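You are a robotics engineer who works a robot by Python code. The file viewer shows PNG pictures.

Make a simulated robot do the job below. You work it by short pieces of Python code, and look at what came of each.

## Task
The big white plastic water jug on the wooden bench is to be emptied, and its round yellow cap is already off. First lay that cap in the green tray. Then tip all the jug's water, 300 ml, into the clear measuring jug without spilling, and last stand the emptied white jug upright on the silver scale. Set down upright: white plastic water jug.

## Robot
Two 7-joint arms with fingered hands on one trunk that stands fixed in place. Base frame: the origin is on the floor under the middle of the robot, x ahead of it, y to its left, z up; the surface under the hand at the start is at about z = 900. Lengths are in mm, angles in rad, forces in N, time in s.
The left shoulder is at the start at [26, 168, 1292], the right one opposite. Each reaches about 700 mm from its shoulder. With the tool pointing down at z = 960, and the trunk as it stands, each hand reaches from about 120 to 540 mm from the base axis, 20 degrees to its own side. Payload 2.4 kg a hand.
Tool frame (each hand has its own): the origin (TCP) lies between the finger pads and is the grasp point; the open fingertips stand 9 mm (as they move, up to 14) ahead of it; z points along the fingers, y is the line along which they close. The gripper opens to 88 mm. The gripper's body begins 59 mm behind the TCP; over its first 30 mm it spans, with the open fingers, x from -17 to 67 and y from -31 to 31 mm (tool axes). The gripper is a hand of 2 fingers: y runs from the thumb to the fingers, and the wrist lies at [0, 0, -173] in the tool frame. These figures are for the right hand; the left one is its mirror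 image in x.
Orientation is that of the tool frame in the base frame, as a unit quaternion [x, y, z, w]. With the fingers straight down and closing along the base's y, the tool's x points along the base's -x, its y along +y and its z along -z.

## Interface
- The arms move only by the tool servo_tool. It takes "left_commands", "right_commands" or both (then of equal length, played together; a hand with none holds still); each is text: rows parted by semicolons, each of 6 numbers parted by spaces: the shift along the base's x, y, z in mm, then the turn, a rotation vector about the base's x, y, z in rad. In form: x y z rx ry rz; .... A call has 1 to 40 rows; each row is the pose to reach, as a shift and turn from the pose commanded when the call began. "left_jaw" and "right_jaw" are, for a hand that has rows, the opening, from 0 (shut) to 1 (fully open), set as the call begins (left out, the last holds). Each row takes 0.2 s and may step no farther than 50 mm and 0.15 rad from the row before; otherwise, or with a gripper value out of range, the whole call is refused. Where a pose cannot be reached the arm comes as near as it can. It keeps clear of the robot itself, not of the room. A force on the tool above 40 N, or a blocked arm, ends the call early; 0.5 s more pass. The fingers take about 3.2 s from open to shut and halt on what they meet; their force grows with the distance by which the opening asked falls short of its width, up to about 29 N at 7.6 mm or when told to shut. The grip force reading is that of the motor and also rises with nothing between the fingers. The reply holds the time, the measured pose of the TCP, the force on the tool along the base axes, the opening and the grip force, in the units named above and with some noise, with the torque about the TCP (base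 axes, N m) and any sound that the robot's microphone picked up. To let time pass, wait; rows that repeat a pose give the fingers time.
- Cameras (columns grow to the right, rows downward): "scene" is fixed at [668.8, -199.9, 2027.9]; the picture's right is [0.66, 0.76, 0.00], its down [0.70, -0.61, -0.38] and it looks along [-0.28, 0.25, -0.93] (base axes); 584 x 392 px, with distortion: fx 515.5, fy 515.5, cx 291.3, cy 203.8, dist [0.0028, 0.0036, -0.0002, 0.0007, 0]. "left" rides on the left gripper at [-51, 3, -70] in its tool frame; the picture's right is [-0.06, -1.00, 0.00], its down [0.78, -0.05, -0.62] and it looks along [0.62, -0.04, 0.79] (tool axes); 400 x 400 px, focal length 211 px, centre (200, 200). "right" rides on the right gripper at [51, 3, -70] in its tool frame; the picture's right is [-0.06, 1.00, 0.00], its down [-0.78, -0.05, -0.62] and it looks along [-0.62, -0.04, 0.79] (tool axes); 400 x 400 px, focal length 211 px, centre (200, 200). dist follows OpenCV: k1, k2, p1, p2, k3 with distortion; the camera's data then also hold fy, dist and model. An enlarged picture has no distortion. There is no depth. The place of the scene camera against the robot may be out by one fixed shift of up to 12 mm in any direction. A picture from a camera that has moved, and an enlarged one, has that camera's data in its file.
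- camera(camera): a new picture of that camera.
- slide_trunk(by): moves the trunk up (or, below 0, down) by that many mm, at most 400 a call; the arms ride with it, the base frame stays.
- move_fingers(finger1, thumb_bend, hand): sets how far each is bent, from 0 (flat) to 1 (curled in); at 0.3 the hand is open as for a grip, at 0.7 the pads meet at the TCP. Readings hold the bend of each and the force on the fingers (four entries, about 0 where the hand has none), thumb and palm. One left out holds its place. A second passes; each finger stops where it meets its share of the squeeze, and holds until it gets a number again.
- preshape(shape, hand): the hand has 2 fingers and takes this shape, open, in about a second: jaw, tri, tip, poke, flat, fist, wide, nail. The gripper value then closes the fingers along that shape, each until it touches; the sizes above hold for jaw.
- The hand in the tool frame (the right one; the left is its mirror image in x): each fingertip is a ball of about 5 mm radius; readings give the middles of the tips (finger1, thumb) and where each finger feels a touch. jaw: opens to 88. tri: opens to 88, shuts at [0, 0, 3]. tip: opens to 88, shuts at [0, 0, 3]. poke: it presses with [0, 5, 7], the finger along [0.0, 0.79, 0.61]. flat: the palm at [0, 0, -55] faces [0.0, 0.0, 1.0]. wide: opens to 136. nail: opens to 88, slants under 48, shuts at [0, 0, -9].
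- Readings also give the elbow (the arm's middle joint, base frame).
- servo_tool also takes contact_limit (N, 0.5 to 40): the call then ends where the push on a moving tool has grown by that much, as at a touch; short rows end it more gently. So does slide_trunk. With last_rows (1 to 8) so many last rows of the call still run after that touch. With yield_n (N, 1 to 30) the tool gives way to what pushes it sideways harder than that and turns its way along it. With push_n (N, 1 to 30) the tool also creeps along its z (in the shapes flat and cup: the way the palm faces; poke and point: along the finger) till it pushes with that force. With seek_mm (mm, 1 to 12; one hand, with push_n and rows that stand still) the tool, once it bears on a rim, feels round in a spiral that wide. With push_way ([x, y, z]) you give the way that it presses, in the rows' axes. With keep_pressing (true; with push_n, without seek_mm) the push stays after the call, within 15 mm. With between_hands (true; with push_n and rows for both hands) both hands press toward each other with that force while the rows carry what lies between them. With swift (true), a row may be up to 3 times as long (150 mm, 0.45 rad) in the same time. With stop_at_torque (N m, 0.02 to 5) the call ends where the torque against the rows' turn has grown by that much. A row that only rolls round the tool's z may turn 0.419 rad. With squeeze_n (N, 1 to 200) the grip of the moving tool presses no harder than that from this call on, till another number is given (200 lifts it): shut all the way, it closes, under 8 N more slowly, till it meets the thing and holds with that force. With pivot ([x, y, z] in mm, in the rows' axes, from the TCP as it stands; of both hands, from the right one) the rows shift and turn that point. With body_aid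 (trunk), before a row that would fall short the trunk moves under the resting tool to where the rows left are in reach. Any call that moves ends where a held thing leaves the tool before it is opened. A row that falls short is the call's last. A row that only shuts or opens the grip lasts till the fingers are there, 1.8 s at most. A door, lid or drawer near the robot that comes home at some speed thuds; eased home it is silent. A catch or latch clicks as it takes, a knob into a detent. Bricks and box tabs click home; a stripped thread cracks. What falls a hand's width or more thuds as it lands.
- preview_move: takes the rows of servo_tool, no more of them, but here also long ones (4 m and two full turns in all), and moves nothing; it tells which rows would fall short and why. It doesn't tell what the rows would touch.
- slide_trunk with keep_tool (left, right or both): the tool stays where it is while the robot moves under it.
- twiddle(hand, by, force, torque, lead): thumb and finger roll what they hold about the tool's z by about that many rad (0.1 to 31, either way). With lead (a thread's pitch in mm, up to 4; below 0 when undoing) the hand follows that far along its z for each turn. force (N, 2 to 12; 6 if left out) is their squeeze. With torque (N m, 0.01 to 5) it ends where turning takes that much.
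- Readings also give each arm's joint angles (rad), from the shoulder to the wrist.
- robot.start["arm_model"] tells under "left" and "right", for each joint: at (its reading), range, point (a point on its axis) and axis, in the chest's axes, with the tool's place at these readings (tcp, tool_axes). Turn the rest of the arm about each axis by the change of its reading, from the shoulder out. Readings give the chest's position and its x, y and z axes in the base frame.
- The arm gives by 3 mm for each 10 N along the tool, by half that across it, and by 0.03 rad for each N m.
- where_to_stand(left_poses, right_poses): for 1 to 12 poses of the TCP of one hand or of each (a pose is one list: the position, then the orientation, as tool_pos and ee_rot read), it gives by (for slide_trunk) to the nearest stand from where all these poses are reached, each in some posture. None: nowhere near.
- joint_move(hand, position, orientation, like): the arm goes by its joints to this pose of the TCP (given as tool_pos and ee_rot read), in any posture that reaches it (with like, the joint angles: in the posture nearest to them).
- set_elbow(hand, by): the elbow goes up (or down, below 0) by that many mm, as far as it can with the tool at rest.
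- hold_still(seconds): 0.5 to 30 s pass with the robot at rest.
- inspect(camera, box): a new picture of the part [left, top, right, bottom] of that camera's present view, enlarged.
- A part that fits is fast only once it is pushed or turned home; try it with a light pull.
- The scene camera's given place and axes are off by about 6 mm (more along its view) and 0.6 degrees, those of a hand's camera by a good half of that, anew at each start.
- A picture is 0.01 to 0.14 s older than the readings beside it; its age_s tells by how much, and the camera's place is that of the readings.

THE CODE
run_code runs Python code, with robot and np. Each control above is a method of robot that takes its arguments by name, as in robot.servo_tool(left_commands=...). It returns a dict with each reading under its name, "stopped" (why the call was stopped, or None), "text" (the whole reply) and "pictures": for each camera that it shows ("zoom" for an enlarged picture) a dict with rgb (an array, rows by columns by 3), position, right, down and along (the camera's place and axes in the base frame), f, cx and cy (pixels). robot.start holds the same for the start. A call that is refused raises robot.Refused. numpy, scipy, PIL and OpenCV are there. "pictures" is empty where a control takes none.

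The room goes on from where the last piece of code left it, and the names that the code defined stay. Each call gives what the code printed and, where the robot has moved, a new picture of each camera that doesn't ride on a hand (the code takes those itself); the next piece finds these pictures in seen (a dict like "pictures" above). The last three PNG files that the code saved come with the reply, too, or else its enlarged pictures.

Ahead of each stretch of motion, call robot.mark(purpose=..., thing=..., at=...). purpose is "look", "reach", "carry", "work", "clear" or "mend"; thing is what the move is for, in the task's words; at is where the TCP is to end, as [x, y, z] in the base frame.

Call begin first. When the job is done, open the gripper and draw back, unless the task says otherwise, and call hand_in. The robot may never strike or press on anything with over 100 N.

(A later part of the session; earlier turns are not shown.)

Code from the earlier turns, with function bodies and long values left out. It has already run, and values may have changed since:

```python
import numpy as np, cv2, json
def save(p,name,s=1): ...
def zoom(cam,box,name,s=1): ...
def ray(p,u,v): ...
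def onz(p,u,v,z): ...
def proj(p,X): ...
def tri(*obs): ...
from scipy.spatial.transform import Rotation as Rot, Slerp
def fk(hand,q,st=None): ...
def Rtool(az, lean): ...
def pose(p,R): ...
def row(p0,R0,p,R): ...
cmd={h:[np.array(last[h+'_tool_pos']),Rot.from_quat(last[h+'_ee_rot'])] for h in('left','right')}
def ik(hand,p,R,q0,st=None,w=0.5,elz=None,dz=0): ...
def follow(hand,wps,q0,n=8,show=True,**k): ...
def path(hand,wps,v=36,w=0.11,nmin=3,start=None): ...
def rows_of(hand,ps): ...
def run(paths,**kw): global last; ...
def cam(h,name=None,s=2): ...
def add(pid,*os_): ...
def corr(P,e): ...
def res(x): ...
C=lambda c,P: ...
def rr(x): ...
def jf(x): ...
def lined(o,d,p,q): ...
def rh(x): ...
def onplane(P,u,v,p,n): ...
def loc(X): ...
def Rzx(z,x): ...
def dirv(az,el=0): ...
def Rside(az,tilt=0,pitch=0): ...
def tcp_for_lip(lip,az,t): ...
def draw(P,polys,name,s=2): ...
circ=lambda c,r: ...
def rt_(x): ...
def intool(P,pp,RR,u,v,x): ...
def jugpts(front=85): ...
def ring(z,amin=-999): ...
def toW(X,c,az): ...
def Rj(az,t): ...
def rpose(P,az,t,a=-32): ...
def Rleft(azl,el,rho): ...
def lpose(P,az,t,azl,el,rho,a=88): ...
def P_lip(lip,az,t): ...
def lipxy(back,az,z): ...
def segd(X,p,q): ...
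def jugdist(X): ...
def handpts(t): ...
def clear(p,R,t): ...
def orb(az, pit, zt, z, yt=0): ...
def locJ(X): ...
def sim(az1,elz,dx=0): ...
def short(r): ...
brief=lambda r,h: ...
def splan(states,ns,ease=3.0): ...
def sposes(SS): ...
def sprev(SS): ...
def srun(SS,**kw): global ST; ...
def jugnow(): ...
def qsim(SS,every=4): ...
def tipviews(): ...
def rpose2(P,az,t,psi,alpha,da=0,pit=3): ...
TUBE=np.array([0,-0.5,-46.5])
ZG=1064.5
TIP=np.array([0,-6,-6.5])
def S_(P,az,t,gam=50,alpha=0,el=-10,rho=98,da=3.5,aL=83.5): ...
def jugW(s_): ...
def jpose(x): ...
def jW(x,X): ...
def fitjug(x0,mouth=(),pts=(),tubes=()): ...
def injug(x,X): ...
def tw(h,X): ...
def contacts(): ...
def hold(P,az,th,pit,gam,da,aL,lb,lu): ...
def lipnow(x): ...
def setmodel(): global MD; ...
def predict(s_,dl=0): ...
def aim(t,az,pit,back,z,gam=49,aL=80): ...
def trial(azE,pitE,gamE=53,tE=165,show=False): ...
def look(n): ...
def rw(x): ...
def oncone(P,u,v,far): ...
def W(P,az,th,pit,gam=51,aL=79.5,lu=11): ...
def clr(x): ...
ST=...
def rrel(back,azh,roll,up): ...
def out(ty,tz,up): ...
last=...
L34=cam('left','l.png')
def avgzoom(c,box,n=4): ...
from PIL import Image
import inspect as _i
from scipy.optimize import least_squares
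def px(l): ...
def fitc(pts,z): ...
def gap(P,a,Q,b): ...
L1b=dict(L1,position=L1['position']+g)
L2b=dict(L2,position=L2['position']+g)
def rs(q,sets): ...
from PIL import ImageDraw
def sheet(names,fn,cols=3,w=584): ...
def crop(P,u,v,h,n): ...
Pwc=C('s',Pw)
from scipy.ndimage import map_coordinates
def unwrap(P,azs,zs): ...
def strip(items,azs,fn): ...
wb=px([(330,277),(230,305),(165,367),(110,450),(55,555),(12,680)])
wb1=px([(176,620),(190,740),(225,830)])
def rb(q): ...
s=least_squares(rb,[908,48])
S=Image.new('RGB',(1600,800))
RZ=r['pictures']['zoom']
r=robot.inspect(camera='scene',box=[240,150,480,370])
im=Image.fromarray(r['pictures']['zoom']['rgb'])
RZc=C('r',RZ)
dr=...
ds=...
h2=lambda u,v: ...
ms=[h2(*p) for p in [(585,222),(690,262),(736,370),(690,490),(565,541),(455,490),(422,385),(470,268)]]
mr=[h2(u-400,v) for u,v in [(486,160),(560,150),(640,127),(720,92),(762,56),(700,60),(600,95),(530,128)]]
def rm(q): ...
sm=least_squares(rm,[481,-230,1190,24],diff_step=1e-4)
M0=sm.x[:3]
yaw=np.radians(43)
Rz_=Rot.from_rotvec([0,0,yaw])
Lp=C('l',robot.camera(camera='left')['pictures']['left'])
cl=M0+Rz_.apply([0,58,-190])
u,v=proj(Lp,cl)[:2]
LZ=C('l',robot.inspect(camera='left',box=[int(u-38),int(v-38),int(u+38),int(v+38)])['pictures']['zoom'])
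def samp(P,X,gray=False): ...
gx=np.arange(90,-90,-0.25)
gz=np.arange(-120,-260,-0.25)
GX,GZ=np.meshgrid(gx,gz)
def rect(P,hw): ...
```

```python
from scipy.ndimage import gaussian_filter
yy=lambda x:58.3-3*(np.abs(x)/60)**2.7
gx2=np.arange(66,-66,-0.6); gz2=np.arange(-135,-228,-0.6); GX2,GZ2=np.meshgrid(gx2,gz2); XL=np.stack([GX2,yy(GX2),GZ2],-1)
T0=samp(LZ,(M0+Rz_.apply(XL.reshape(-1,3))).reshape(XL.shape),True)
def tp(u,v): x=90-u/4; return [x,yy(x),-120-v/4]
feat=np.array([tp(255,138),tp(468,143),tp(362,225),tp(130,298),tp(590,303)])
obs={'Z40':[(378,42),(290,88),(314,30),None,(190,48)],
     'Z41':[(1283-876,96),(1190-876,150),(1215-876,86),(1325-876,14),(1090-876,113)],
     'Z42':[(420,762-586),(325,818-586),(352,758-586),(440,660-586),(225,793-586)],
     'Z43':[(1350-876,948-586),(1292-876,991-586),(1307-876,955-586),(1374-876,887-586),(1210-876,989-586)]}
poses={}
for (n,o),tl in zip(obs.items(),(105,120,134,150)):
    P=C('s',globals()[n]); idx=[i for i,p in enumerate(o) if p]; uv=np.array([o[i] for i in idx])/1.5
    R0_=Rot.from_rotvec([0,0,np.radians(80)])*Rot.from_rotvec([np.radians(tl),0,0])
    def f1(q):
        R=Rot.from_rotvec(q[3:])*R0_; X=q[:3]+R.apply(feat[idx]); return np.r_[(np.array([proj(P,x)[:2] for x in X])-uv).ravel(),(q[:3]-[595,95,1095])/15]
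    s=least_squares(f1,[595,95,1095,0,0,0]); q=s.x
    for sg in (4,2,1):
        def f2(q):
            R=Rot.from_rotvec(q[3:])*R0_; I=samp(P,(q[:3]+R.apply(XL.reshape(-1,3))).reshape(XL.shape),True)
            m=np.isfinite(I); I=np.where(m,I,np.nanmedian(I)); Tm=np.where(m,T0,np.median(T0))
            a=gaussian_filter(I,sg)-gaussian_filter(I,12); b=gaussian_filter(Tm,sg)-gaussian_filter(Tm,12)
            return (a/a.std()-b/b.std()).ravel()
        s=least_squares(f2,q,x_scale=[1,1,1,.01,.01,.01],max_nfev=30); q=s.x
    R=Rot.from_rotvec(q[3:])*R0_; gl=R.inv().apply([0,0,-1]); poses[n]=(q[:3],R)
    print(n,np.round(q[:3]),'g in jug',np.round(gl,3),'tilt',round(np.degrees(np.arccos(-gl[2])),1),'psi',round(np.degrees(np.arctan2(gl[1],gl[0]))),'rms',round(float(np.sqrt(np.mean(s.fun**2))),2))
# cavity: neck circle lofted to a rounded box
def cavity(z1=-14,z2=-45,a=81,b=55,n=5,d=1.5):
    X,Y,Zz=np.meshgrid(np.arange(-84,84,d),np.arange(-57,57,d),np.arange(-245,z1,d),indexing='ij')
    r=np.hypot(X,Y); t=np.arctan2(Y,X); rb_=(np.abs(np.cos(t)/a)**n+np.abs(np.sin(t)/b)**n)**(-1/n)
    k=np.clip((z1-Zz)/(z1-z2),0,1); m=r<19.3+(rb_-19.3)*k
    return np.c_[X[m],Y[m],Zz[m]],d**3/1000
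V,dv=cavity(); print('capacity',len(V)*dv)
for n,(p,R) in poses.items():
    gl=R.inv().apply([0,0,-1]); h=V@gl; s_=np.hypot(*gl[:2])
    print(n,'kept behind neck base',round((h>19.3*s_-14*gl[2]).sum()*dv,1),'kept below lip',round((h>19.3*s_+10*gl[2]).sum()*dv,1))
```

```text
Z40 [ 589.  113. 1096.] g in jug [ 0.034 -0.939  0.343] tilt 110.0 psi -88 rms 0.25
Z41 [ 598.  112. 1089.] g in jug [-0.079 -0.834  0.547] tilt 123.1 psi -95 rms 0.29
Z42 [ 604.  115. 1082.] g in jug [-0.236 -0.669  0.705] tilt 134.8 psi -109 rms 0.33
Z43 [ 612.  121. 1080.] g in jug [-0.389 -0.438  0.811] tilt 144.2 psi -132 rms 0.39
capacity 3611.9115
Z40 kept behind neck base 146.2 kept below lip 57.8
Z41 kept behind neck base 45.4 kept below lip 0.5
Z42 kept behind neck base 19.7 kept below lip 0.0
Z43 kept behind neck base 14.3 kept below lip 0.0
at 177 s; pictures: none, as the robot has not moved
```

```python
am=robot.start['arm_model']
for h in('right','left'):
    print(h,am[h])
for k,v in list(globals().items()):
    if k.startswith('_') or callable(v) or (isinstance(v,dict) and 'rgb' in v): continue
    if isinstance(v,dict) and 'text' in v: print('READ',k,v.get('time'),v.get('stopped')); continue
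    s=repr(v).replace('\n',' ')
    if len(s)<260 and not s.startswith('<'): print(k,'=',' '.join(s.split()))
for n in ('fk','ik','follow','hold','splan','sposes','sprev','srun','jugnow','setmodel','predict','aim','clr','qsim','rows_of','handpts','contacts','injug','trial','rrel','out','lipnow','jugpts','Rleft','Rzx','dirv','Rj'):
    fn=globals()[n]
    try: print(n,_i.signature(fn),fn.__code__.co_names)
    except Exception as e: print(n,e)
print(last['text'])
```

```text
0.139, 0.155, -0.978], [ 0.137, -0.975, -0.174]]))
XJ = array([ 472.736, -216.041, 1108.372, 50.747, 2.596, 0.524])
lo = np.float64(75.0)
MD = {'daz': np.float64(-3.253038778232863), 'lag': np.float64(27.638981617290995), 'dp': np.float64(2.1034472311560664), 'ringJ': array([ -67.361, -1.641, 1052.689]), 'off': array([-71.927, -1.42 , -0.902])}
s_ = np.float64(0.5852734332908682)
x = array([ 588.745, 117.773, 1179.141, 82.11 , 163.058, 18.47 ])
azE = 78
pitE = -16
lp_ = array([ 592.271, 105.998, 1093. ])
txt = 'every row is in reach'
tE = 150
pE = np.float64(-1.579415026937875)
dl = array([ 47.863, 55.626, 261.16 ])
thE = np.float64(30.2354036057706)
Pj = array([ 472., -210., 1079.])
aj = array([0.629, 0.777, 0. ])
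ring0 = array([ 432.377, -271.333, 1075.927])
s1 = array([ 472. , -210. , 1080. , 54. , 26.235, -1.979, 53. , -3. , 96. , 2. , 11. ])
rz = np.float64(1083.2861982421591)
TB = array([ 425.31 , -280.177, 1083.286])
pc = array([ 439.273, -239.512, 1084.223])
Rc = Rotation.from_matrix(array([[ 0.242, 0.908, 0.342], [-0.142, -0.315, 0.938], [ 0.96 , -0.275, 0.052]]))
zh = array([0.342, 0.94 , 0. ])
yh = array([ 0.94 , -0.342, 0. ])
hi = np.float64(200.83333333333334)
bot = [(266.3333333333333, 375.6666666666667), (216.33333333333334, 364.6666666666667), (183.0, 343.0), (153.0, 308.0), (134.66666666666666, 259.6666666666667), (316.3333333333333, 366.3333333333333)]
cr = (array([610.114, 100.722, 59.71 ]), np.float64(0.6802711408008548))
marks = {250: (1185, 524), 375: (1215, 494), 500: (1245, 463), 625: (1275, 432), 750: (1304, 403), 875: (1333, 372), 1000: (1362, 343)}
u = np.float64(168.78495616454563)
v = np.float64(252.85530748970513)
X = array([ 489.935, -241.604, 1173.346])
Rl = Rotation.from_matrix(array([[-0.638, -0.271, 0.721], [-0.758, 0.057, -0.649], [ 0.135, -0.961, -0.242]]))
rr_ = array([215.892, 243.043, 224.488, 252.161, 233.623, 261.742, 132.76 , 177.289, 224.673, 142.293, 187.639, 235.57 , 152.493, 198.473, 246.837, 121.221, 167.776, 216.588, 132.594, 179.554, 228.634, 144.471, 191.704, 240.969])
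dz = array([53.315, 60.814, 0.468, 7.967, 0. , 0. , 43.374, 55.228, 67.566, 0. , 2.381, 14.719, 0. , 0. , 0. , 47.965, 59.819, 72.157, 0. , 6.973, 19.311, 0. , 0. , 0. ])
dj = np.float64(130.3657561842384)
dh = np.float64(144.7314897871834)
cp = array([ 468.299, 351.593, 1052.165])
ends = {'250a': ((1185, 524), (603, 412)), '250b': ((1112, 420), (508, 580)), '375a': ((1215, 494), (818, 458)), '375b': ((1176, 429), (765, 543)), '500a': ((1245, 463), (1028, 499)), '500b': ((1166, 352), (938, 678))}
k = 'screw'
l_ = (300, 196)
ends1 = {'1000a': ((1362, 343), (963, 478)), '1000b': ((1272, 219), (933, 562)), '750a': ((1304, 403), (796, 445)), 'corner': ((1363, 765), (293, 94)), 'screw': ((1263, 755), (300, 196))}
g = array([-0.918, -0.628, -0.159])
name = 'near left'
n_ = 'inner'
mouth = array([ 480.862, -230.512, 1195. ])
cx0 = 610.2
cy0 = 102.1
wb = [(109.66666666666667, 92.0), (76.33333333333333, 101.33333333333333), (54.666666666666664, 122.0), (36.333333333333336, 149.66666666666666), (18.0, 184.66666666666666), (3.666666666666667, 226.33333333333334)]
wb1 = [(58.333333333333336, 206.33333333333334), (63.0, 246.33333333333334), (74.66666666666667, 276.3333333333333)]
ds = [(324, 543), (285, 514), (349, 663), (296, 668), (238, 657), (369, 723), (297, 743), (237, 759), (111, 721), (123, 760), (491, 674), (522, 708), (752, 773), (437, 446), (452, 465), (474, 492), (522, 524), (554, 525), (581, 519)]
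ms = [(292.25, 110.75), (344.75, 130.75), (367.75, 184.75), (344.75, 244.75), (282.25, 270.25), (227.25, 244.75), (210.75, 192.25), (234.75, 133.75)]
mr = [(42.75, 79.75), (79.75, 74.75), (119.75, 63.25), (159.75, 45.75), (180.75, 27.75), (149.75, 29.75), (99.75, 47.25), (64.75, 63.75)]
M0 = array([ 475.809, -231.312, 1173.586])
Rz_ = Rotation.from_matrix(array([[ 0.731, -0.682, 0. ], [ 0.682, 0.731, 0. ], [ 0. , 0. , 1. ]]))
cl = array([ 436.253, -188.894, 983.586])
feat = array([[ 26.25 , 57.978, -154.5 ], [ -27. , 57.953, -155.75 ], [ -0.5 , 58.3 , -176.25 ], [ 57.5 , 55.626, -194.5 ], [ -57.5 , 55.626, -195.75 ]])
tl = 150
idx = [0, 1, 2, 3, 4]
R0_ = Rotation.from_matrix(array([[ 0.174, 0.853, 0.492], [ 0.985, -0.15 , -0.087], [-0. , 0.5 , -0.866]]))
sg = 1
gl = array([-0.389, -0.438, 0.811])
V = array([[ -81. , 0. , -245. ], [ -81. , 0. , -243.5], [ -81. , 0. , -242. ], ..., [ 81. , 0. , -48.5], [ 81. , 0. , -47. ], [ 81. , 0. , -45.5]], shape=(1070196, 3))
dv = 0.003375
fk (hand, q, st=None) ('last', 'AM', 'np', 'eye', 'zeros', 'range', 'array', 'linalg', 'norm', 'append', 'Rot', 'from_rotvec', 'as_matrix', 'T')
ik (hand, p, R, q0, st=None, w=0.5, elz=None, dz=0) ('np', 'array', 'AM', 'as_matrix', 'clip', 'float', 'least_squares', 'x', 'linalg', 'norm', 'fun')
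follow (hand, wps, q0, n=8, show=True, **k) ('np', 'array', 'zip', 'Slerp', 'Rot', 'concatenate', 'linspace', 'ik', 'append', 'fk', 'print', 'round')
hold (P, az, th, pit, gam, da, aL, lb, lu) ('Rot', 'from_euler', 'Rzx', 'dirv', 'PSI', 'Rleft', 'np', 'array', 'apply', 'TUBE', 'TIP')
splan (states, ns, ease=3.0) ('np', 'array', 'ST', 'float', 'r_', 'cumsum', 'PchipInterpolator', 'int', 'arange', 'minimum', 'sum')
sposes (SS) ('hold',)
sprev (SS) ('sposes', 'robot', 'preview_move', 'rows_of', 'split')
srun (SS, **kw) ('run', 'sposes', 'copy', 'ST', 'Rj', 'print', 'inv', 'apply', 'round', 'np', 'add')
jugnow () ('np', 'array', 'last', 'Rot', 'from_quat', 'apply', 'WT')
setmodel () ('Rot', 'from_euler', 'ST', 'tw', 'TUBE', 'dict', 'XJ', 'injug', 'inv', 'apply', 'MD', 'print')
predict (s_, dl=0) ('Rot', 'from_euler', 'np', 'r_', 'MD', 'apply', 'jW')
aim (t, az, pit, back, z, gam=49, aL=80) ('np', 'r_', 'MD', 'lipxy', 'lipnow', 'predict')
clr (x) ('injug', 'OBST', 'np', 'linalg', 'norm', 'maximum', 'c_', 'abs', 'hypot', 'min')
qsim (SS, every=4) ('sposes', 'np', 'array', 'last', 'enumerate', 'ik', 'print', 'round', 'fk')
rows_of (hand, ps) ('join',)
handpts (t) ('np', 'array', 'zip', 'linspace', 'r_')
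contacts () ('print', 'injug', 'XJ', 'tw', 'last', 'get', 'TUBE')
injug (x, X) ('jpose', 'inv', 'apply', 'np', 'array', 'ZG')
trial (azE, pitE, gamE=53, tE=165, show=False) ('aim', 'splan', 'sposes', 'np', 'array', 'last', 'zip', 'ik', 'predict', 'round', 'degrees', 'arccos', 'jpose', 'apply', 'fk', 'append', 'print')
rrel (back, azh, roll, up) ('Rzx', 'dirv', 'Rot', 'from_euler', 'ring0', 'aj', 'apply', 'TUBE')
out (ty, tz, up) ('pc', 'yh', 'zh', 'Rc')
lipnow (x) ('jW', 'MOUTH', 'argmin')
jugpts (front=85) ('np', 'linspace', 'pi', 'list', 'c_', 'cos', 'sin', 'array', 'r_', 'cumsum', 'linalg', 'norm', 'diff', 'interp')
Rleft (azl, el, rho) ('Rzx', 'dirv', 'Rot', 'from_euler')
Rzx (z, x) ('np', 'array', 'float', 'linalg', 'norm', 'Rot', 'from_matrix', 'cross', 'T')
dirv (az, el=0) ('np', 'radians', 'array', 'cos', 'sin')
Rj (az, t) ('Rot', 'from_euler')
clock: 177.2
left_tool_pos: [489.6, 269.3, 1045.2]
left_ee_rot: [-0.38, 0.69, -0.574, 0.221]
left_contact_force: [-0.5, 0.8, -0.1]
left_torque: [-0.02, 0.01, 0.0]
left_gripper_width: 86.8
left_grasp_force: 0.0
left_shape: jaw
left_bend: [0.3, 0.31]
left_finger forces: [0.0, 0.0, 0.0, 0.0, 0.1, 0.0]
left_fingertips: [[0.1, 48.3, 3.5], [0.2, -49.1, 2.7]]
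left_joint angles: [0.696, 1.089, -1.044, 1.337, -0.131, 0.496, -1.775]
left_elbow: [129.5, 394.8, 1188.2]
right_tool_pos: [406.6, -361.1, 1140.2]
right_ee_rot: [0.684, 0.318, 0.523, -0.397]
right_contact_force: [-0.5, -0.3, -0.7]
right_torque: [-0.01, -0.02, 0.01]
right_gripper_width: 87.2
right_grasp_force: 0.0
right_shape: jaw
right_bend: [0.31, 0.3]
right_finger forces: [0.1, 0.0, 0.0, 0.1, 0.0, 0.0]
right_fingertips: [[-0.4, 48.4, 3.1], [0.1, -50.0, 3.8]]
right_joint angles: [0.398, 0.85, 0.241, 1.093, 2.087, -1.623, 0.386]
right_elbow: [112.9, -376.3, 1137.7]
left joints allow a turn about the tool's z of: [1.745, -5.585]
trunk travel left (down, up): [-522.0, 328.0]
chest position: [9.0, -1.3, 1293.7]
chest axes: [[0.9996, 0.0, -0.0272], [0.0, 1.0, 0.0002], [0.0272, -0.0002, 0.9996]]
at 177 s; pictures: none, as the robot has not moved
```

```python
print(am['right']); print([j['range'] for j in am['left']['joints']] if 'joints' in am['left'] else am['left'])
names=list(globals().keys()); i0=names.index('handpts'); i1=names.index('XJ')
for k in names[i0:i1+1]:
    v=globals()[k]
    if k.startswith('_') or callable(v) or (isinstance(v,dict) and 'rgb' in v): continue
    s=' '.join(repr(v).split())
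    if len(s)<200 and not s.startswith('<'): print(k,'=',s)
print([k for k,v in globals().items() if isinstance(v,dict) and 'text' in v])
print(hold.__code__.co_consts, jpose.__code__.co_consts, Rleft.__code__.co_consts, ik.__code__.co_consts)
```

```text
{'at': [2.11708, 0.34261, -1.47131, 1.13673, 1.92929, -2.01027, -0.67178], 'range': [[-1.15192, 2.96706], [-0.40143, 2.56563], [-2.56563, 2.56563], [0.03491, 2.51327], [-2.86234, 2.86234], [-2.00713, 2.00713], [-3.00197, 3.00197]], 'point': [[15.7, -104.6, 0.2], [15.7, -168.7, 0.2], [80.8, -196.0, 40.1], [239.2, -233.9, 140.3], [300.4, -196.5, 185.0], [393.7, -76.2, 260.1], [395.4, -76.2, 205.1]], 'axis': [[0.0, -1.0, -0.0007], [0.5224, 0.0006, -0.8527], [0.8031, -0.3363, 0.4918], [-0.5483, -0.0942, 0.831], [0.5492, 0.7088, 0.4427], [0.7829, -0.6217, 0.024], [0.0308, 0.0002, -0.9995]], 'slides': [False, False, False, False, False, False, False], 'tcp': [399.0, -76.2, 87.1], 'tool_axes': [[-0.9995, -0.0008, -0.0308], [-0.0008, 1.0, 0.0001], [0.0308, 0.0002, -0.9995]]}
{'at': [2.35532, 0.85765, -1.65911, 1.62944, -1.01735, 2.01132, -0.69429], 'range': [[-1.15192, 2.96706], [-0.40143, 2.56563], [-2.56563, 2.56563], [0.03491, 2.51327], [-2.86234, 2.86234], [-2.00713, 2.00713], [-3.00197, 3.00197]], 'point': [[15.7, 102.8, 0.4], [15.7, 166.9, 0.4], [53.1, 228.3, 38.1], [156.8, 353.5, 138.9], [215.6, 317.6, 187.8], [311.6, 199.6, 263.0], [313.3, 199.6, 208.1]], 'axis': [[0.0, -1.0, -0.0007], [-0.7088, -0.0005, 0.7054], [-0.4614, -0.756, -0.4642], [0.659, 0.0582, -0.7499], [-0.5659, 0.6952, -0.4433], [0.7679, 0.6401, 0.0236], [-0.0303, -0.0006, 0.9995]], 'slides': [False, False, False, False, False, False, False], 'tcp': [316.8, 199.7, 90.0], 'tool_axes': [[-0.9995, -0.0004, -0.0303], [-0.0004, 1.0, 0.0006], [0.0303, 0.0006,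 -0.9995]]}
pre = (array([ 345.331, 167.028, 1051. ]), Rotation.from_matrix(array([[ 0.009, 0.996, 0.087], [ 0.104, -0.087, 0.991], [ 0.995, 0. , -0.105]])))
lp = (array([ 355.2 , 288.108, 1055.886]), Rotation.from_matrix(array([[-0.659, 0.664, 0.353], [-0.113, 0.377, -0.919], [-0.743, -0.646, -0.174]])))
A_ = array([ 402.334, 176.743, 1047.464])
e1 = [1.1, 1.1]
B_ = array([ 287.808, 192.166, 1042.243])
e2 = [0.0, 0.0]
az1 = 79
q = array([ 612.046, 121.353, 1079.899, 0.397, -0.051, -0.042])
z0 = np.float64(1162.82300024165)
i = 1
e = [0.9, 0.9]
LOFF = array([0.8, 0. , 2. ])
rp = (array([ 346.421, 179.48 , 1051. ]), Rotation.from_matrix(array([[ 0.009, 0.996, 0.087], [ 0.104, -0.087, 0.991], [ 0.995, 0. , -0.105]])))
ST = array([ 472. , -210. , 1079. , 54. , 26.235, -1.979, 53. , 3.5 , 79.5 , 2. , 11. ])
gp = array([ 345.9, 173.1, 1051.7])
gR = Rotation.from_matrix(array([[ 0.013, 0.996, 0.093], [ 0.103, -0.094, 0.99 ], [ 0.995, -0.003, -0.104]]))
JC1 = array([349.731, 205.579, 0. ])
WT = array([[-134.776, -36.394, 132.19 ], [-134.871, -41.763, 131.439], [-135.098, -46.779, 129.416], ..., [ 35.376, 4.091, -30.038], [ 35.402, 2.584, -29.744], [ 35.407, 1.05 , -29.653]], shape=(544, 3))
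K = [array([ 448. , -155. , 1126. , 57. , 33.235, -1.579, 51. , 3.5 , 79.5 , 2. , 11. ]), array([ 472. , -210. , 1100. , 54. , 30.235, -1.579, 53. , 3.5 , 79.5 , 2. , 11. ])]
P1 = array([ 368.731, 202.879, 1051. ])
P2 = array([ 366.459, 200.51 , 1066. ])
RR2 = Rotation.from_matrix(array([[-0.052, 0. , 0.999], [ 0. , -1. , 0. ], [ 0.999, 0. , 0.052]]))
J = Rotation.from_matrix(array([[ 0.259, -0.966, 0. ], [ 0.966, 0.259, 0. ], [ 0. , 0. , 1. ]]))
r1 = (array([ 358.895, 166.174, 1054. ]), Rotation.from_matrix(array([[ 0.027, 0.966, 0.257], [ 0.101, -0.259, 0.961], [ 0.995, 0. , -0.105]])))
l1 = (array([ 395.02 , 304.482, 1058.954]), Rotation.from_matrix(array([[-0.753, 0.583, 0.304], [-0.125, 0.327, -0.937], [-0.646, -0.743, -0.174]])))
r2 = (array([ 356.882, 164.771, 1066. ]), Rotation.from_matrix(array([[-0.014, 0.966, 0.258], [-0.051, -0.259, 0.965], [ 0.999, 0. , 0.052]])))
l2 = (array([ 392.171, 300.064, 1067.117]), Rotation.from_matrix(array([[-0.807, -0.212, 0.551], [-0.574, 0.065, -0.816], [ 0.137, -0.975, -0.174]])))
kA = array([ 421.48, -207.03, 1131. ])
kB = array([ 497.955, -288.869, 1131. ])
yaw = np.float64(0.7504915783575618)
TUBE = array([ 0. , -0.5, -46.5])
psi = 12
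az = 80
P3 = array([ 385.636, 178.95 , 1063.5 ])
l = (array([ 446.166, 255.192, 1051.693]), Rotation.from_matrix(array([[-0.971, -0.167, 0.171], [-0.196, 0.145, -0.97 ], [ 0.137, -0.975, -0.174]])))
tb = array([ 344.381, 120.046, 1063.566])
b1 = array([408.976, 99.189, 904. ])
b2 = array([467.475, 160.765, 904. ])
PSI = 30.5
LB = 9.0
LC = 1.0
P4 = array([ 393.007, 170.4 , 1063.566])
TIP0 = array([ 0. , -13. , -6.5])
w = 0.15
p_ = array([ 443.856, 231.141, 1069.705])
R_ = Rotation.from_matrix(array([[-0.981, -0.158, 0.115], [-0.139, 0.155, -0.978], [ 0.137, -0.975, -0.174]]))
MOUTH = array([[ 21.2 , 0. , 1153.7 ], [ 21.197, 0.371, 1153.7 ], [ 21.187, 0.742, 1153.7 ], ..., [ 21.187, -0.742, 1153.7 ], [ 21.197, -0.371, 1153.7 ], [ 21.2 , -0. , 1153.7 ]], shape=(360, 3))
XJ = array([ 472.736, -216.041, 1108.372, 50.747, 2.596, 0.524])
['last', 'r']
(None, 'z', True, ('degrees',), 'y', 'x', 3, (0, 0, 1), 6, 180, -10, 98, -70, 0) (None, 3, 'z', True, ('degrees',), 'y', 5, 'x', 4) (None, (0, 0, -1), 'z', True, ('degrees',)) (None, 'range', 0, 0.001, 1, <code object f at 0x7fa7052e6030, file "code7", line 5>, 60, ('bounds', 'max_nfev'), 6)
at 177 s; pictures: none, as the robot has not moved
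```

```python
sheet(['Z30','Z31','Z32','Z33','Z34','Z35','Z36','Z37','Z46','Z47','Z48','Z49'],'/tmp/H1.png')
sheet(['R14','R15','R16','R17','R18','R19','L17','L18','L19','L20','L32','L33'],'/tmp/H2.png',cols=4,w=440)
```

```text
at 177 s; pictures: H1.png, H2.png
```

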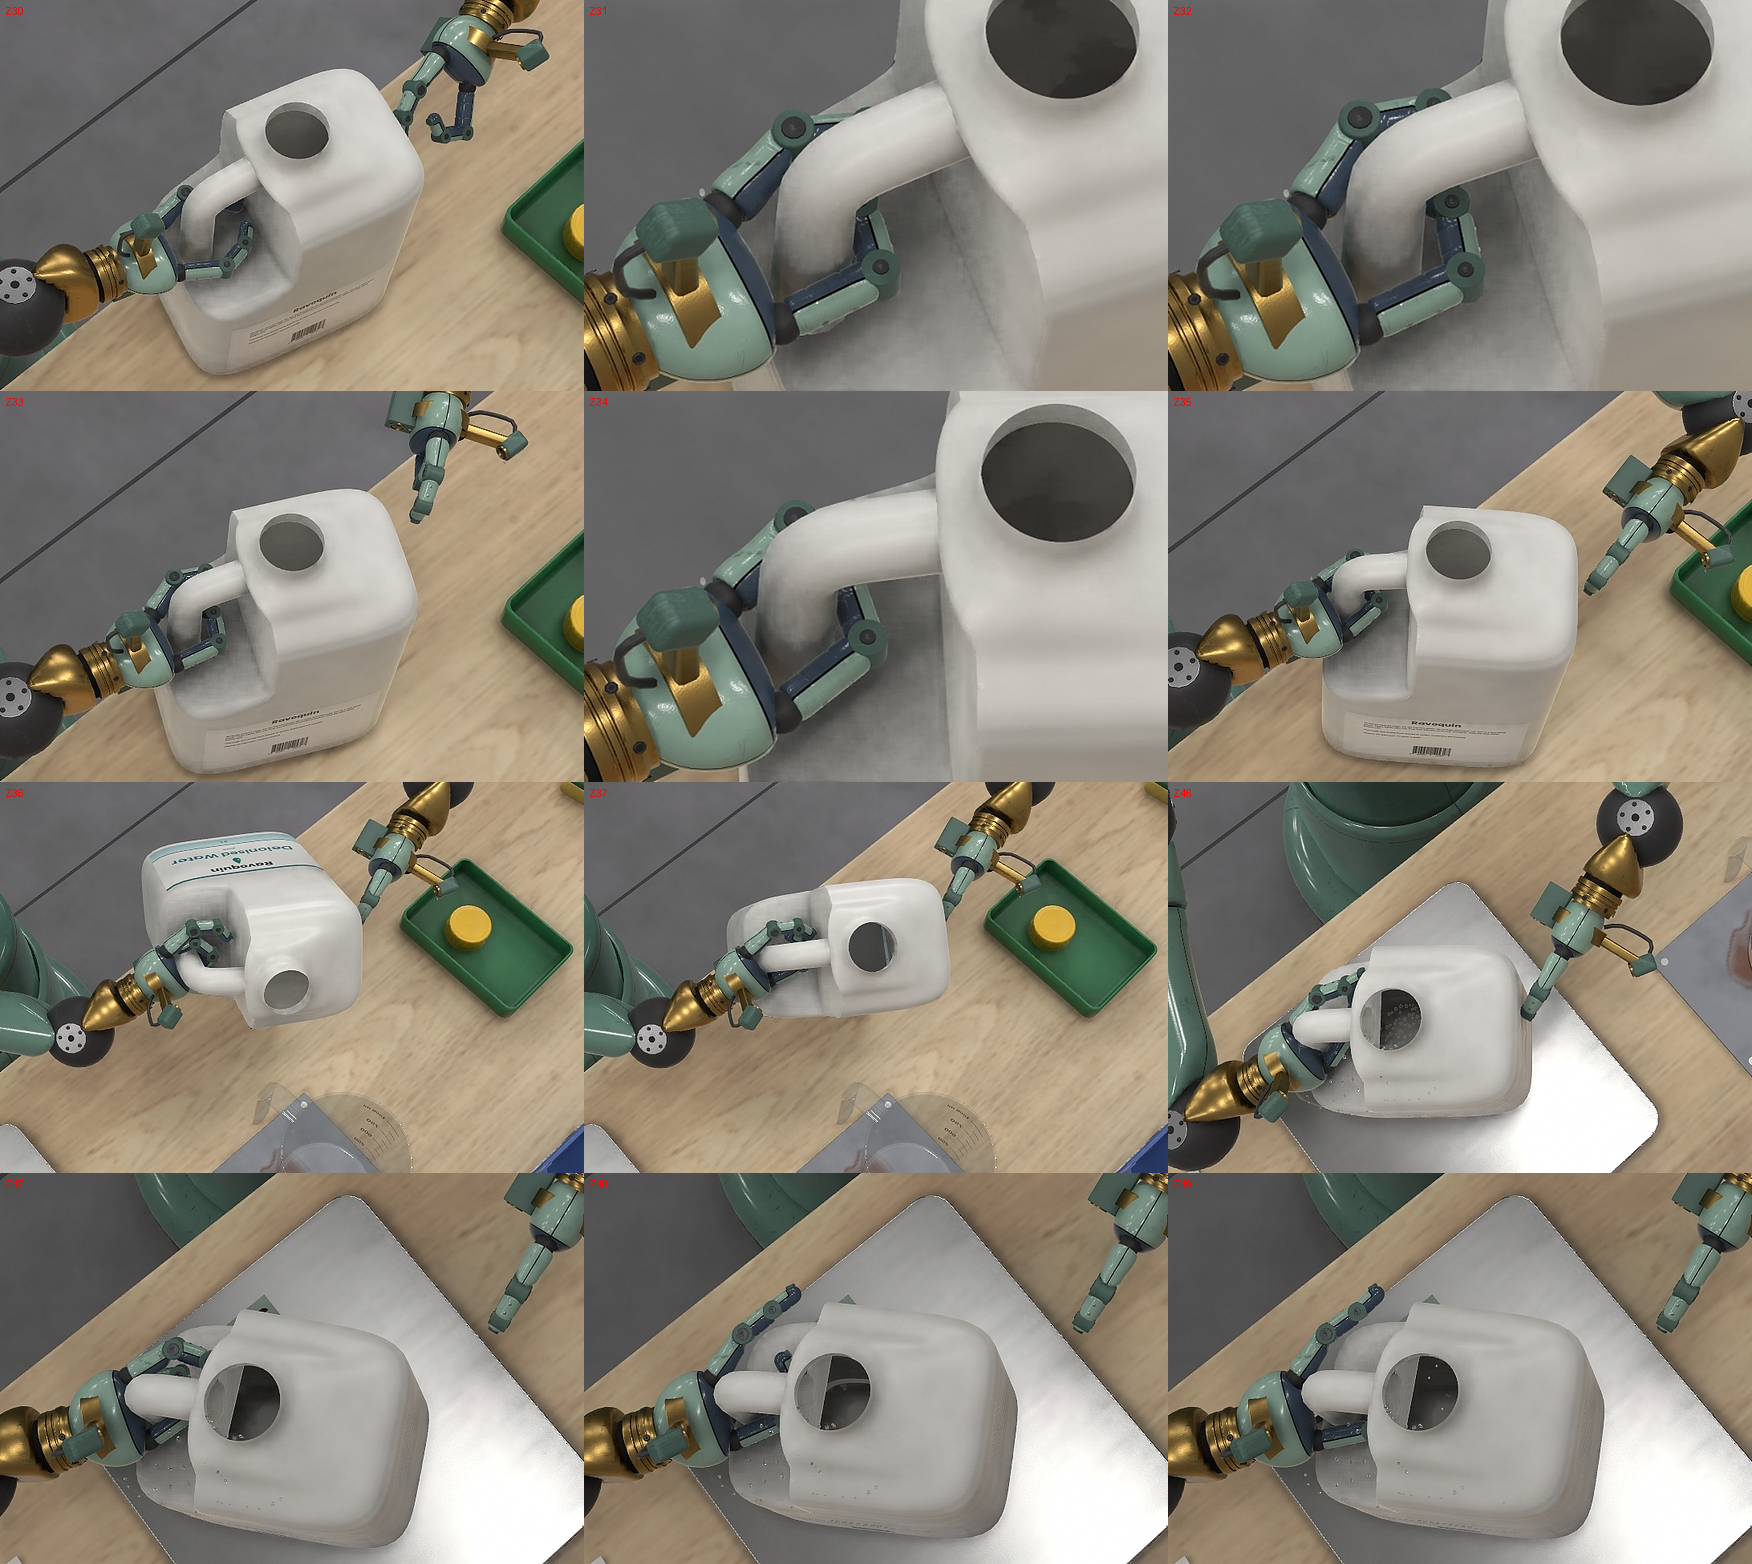

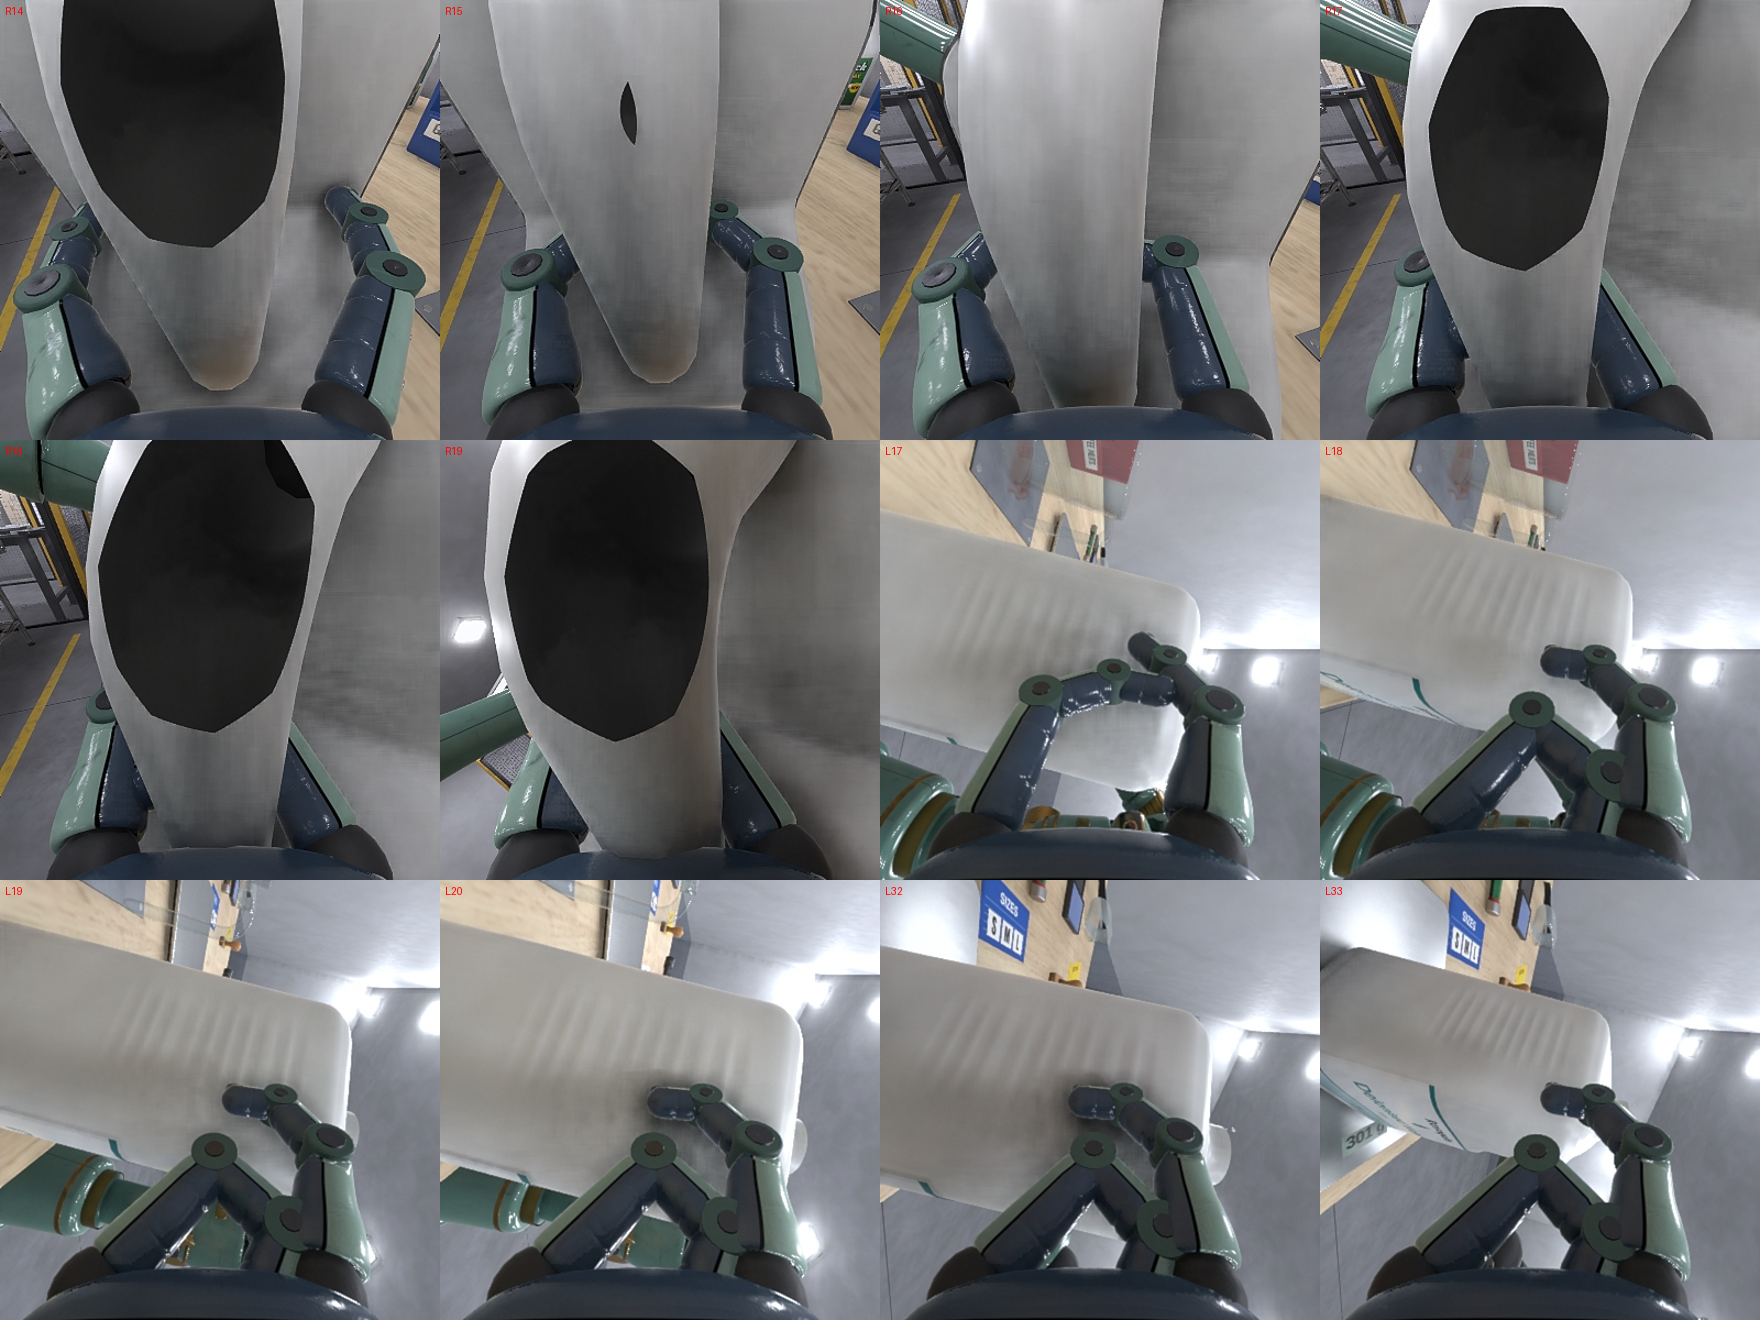

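```python
print('TIP',TIP,'ZG',ZG)
def tl2(u,v,hand,x=7):
    sg=1 if hand=='r' else -1
    o=np.array([51*sg,3,-70.]); rt=np.array([-.06,1*sg,0]); dn=np.array([-.78*sg,-.05,-.62]); al=np.array([-.62*sg,-.04,.79])
    d=al+rt*(u-200)/211+dn*(v-200)/211; t=(x*sg-o[0])/d[0]; return np.round((o+t*d)[1:],1).tolist()
print('open f',tl2(701/2,481/2,'r',10),tl2(674/2,383/2,'r',8),tl2(637/2,360/2,'r',0),'th',tl2(101/2,502/2,'r',10),tl2(124/2,408/2,'r',8),tl2(155/2,388/2,'r',0))
k=400/560
print('R21 f',tl2(365*k,319*k,'r',10),tl2(273*k,283*k,'r',8),'th tip',tl2(236*k,260*k,'r',0))
print('R25 f',tl2(338*k,324*k,'r',10),tl2(261*k,280*k,'r',8),'th tip',tl2(205*k,259*k,'r',0))
k=400/440
print('R15 f',tl2(335*k,248*k,'r',10),tl2(281*k,208*k,'r',8),'th',tl2(87*k,264*k,'r',10))
print('L17 f',tl2(160*k,252*k,'l',10),tl2(233*k,227*k,'l',8),tl2(285*k,250*k,'l',0),'th',tl2(339*k,263*k,'l',10),tl2(290*k,214*k,'l',8),tl2(262*k,206*k,'l',0))
k=400/560
print('L25 f',tl2(270*k,341*k,'l',10),tl2(355*k,435*k,'l',8),'th',tl2(380*k,321*k,'l',10),tl2(311*k,270*k,'l',8),tl2(256*k,284*k,'l',0))
# handle and yaw
for p_ in [(350,384),(250,372),(180,372)]:
    print([np.round(Rz_.inv().apply(onz(Pwc,*h2(*p_),z)-M0),1).tolist() for z in (1135,1142)])
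Rn=C('r',robot.camera(camera='right')['pictures']['right'])
for a_,b_ in [((316,255),(379,255)),((335,330),(398,330)),((362,400),(424,400))]:
    o=[]
    for u,v in (a_,b_):
        d=Rn['along']+Rn['right']*(u/2-Rn['cx'])/Rn['f']+Rn['down']*(v/2-Rn['cy'])/Rn['f']; dl_=Rz_.inv().apply(d); ol=Rz_.inv().apply(Rn['position']-M0); t=(-68-ol[0])/dl_[0]; o.append(ol+t*dl_)
    print(np.round(o,1).tolist(),np.round(np.mean(o,0),1))
print(hold(ST[:3],*ST[3:]))
print(aim(165,80,0,10,1085))
print(ik('right',*cmd['right'],last['right_joint angles']))
print(fk('right',last['right_joint angles']))
```

```text
TIP [ 0.  -6.  -6.5] ZG 1064.5
open f [36.5, -36.1] [44.9, -14.2] [49.3, 4.7] th [-37.7, -35.7] [-47.2, -13.8] [-53.1, 3.2]
R21 f [16.4, -30.8] [-1.4, -16.2] th tip [-14.0, 6.0]
R25 f [11.2, -31.8] [-4.3, -14.9] th tip [-24.0, 7.4]
R15 f [27.8, -30.6] [19.3, -10.6] th [-31.8, -32.4]
L17 f [14.7, -31.1] [-3.6, -18.2] [-20.7, -18.6] th [-28.4, -32.3] [-22.2, -10.4] [-16.8, 5.1]
L25 f [2.1, -35.3] [-10.6, -50.3] th [-19.3, -29.2] [-7.5, -10.6] [6.3, -7.3]
[[-39.1, 0.6, -38.6], [-37.6, -0.2, -31.6]]
[[-53.4, 0.7, -38.6], [-51.7, -0.1, -31.6]]
[[-63.2, -0.3, -38.6], [-61.4, -1.2, -31.6]]
[[-68.0, 10.0, -41.8], [-68.0, -14.7, -44.4]] [-68.   -2.4 -43.1]
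[[-68.0, 16.9, -76.7], [-68.0, -12.3, -77.6]] [-68.    2.3 -77.2]
[[-68.0, 20.4, -121.9], [-68.0, -13.4, -120.0]] [ -68.     3.5 -121. ]
((array([ 440.397, -219.975, 1090.452]), Rotation.from_matrix(array([[ 0.427,  0.891,  0.151],
                            [-0.336,  0.002,  0.942],
                            [ 0.839, -0.453,  0.301]]))), (array([ 517.56 , -149.999, 1085.578]), Rotation.from_matrix(array([[-0.939, -0.193,  0.286],
                            [-0.317,  0.156, -0.935],
                            [ 0.136, -0.969, -0.208]]))))
[ 588.591  111.933 1190.991   80.     192.639    0.      49.       3.5
   80.       2.      13.   ]
(array([ 0.389,  0.85 ,  0.244,  1.098,  2.086, -1.621,  0.384]), np.float64(3.8527612853388364e-05))
(array([ 402.214, -363.355, 1141.501]), array([[ 0.246,  0.851,  0.464],
       [ 0.02 , -0.483,  0.875],
       [ 0.969, -0.206, -0.136]]), [array([  24.699, -105.9  , 1293.452]), array([  24.742, -170.   , 1293.386]), array([  44.321, -230.897, 1243.553]), array([ 113.008, -377.299, 1141.5  ]), array([ 176.619, -432.477, 1134.352]), array([ 321.86 , -514.848, 1164.945]), array([ 347.408, -466.689, 1157.471])])
at 177 s; pictures: none, as the robot has not moved
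```

```python
def toolof(P,h):
    sg=1 if h=='r' else -1
    A_=np.array([[-.06,sg,0],[-.78*sg,-.05,-.62],[-.62*sg,-.04,.79]]); B_=np.array([P['right'],P['down'],P['along']])
    R=Rot.align_vectors(B_,A_)[0]; return P['position']-R.apply([51*sg,3,-70]),R
for zn,rn,ln in (('Z40','R23','L25'),('Z41','R24','L26'),('Z42','R25','L27')):
    pj,Rj_=poses[zn]; p,R=toolof(globals()[rn],'r'); pl,Rl_=toolof(globals()[ln],'l')
    ij=lambda X:np.round(Rj_.inv().apply(X-pj),1)
    print(zn,'ring',ij(p+R.apply(TUBE)),'thumb',ij(p+R.apply([0,-22,4])),'z',np.round((Rj_.inv()*R).apply([0,0,1]),2),'x',np.round((Rj_.inv()*R).apply([1,0,0]),2),'ltip',ij(pl+Rl_.apply(TIP)),'eul',np.round(Rj_.as_euler('ZYX',degrees=True),1))
for p_ in [(577,235),(552,375),(528,515)]: print('wall',[np.round(Rz_.inv().apply(onz(Pwc,*h2(*p_),z)-M0),1).tolist() for z in (1055,1065)])
for n in ('R13','R14','R15','R16','R27','R28','R29'):
    p,R=toolof(globals()[n],'r'); z=R.apply([0,0,1]); print(n,np.round(p,1),'ring',np.round(p+R.apply(TUBE),1),'az',round(np.degrees(np.arctan2(z[1],z[0])),1),'el',round(np.degrees(np.arcsin(z[2])),1),'roll',round(np.degrees(np.arcsin(-R.apply([0,1,0])[2])),1))
RG=M0+Rz_.apply([-68,0,-101]); print('ring now',RG)
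qn=np.array(last['right_joint angles']); qf=qn+[0,0,0,0,-np.pi,0,-np.pi]; qf[5]=-qn[5]
for psi_,roll in ((5,0),(5,10),(5,20),(15,15),(30,20)):
    R=Rzx(dirv(43+psi_,0),[0,0,1])*Rot.from_euler('z',roll,degrees=True); p=RG-R.apply([0,0,-29])
    q,e=ik('right',p,R,qf); print(psi_,roll,np.round(p),np.round(q,2),round(e,2))
```

```text
Z40 ring [-70.2   5.3 -97.2] thumb [-45.  40. -63.] z [0.77 0.46 0.45] x [ 0.01 -0.71  0.71] ltip [ 87.2  38.9 -90.1] eul [ 80.8   1.9 110. ]
Z41 ring [ -68.1    6.  -104.3] thumb [-42.2  39.3 -69.3] z [0.78 0.43 0.45] x [ 0.01 -0.73  0.68] ltip [ 89.1  35.4 -99.1] eul [ 80.5  -4.5 123.3]
Z42 ring [ -68.2    8.1 -108.1] thumb [-42.5  41.8 -73.2] z [0.78 0.44 0.45] x [ 0.01 -0.72  0.69] ltip [  91.3   32.9 -104.4] eul [ 79.3 -13.6 136.5]
wall [[-26.9, 36.1, -118.6], [-24.9, 34.6, -108.6]]
wall [[-27.0, 14.8, -118.6], [-25.0, 13.6, -108.6]]
wall [[-26.9, -6.1, -118.6], [-24.9, -7.2, -108.6]]
R13 [ 340.3  176.7 1064.2] ring [ 327.7  132.2 1069. ] az 74.8 el -6.0 roll 0.3
R14 [ 358.1  166.7 1053.9] ring [ 345.6  122.2 1058.6] az 74.9 el -5.8 roll 0.1
R15 [ 358.1  166.8 1054.2] ring [ 345.5  122.3 1058.8] az 74.8 el -5.7 roll 0.1
R16 [ 357.5  165.5 1067.1] ring [ 345.3  120.7 1064.8] az 75.4 el 2.8 roll -0.2
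R27 [ 439.2 -225.8 1111. ] ring [ 430.8 -269.1 1096.2] az 79.5 el 18.8 roll 30.7
R28 [ 439.2 -239.2 1084.7] ring [ 423.1 -282.7 1082.1] az 70.2 el 3.4 roll 15.9
R29 [ 439.3 -239.1 1084.7] ring [ 423.2 -282.7 1082.1] az 70.2 el 3.4 roll 16.0
ring now [ 426.077 -277.688 1072.586]
5 0 [ 445. -256. 1073.] [ 0.19  0.47  0.27  1.42 -1.23  1.15 -2.99] 0.0
5 10 [ 445. -256. 1073.] [ 0.19  0.49  0.25  1.42 -1.21  1.14 -2.82] 0.0
5 20 [ 445. -256. 1073.] [ 0.18  0.5   0.23  1.42 -1.19  1.12 -2.65] 0.0
15 15 [ 441. -253. 1073.] [ 0.29  0.54  0.18  1.26 -1.13  1.32 -2.8 ] 0.0
30 20 [ 435. -250. 1073.] [ 0.49  0.57  0.06  0.98 -1.1   1.63 -2.82] 0.0
at 177 s; pictures: none, as the robot has not moved
```

```python
RH=C('r',robot.inspect(camera='right',box=[110,70,270,230])['pictures']['zoom'])
gy=np.arange(60,-60,-0.2); gz=np.arange(-10,-170,-0.2); GY,GZ=np.meshgrid(gy,gz)
U=samp(RH,(M0+Rz_.apply(np.c_[np.full(GY.size,-68.),GY.ravel(),GZ.ravel()])).reshape(*GY.shape,3))
im=Image.fromarray(np.clip((U-60)/170*255,0,255).astype(np.uint8)); d=ImageDraw.Draw(im)
for y in(-12,0,12):
    for z in range(-20,-160,-20): d.ellipse([(60-y)*5-2,(-10-z)*5-2,(60-y)*5+2,(-10-z)*5+2],fill=(255,0,0))
im.save('/tmp/H3.png')
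def jdist(X):
    l=Rz_.inv().apply(X-M0)
    def box(lo,hi): return np.linalg.norm(np.maximum(np.maximum(np.array(lo)-l,l-np.array(hi)),0),axis=1)
    return np.minimum.reduce([box([-85,-59,-250],[85,59,-125]),box([-30,-59,-125],[85,59,0]),box([-82,-13,-135],[-30,13,-25])])
HP=np.array([[x,y,z] for x in(-10,10) for y in(-55,55) for z in(9,-35)]+[[x,y,z] for x in(-17,67) for y in(-31,31) for z in(-59,-91)])
Rg=Rzx(dirv(43+6,-3),[0,0,1])*Rot.from_euler('z',11,degrees=True); pg=RG-Rg.apply([0,0,-28])
for back,up,daz in ((105,30,6),(120,45,10)):
    Rp=Rzx(dirv(49+daz,-6),[0,0,1])*Rot.from_euler('z',12,degrees=True); pp=pg-back*dirv(49+daz)+[0,0,up]
    q1,e=ik('right',pp,Rp,qf); print('pre',np.round(pp),np.round(q1,2),e)
    for s_ in np.linspace(0,1,11):
        p,R,_=fk('right',qn+(q1-qn)*s_); X=p+HP@R.T; print(round(s_,1),np.round(p),round(jdist(X).min()),round(X[:,2].min()))
```

```text
pre [ 384. -343. 1101.] [ 0.11  0.72  0.42  1.34 -1.08  1.45 -2.75] 0.0015057518569526985
0.0 [ 402. -363. 1142.] 69 1119
0.1 [ 442. -406. 1097.] 62 1073
0.2 [ 463. -467. 1072.] 96 1025
0.3 [ 468. -528. 1076.] 129 1023
0.4 [ 464. -570. 1108.] 155 1056
0.5 [ 457. -581. 1155.] 178 1075
0.6 [ 451. -556. 1198.] 200 1097
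0.7 [ 445. -503. 1219.] 175 1125
0.8 [ 436. -438. 1208.] 141 1135
0.9 [ 416. -380. 1164.] 71 1112
1.0 [ 380. -344. 1102.] 55 1080
pre [ 383. -359. 1116.] [ 0.19  0.8   0.38  1.22 -1.04  1.56 -2.78] 0.0009666473922237675
0.0 [ 402. -363. 1142.] 69 1119
0.1 [ 444. -411. 1100.] 64 1075
0.2 [ 465. -476. 1078.] 104 1031
0.3 [ 469. -541. 1086.] 140 1032
0.4 [ 464. -585. 1122.] 170 1067
0.5 [ 456. -596. 1172.] 196 1088
0.6 [ 450. -570. 1217.] 215 1112
0.7 [ 445. -515. 1238.] 191 1142
0.8 [ 436. -450. 1224.] 154 1149
0.9 [ 416. -394. 1179.] 89 1127
1.0 [ 379. -361. 1117.] 73 1095
at 177 s; pictures: H3.png
```

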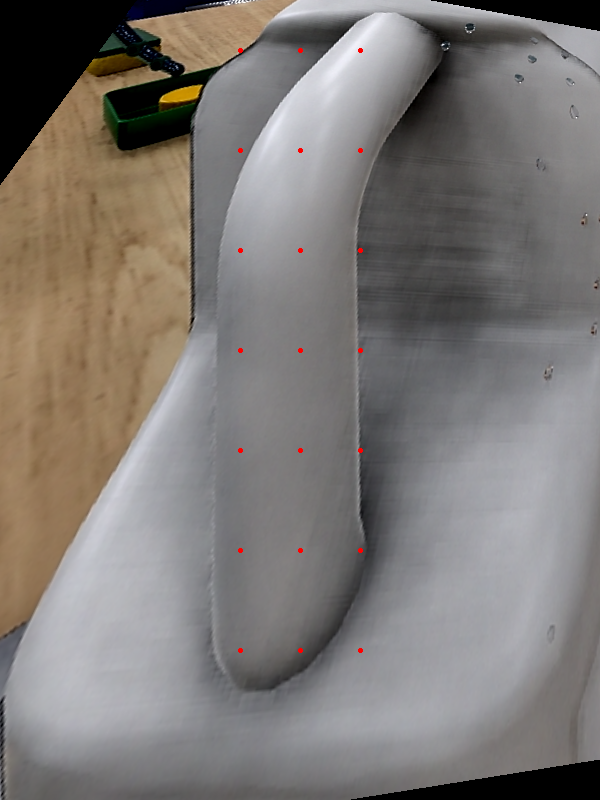

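```python
def topview(P,z=900):
    gx=np.arange(950,250,-1.); gy=np.arange(-250,-1000,-1.); GY,GX=np.meshgrid(gy,gx)
    X=np.stack([GX,GY,np.full_like(GX,z)],-1); U=samp(P,X); U[(X-P['position'])@P['along']<=0]=0; return U
S=Image.new('RGB',(1760,1320))
for i,n in enumerate(['L34','L31','L32','L20','L22','L23','R0','R1','R2','R30']):
    P=C(n[0].lower(),globals()[n]); im=Image.fromarray(np.asarray(P['rgb']).astype(np.uint8)).resize((440,440),Image.BICUBIC); d=ImageDraw.Draw(im)
    for X in ([465,-476],[469,-541],[464,-585],[456,-650],[540,-541]):
        a_,b_=np.r_[X,900.],np.r_[X,1030.]
        if (a_-P['position'])@P['along']>0 and (b_-P['position'])@P['along']>0: d.line([tuple(np.array(proj(P,a_)[:2])*1.1),tuple(np.array(proj(P,b_)[:2])*1.1)],fill=(255,0,0))
    d.text((5,5),n,fill=(255,0,0)); S.paste(im,((i%4)*440,(i//4)*440))
P=C('l',robot.inspect(camera='left',box=[150,140,240,230])['pictures']['zoom']); S.paste(Image.fromarray(P['rgb']).resize((440,440)),(880,880))
S.save('/tmp/H4.png')
```

```text
at 177 s; pictures: H4.png
```

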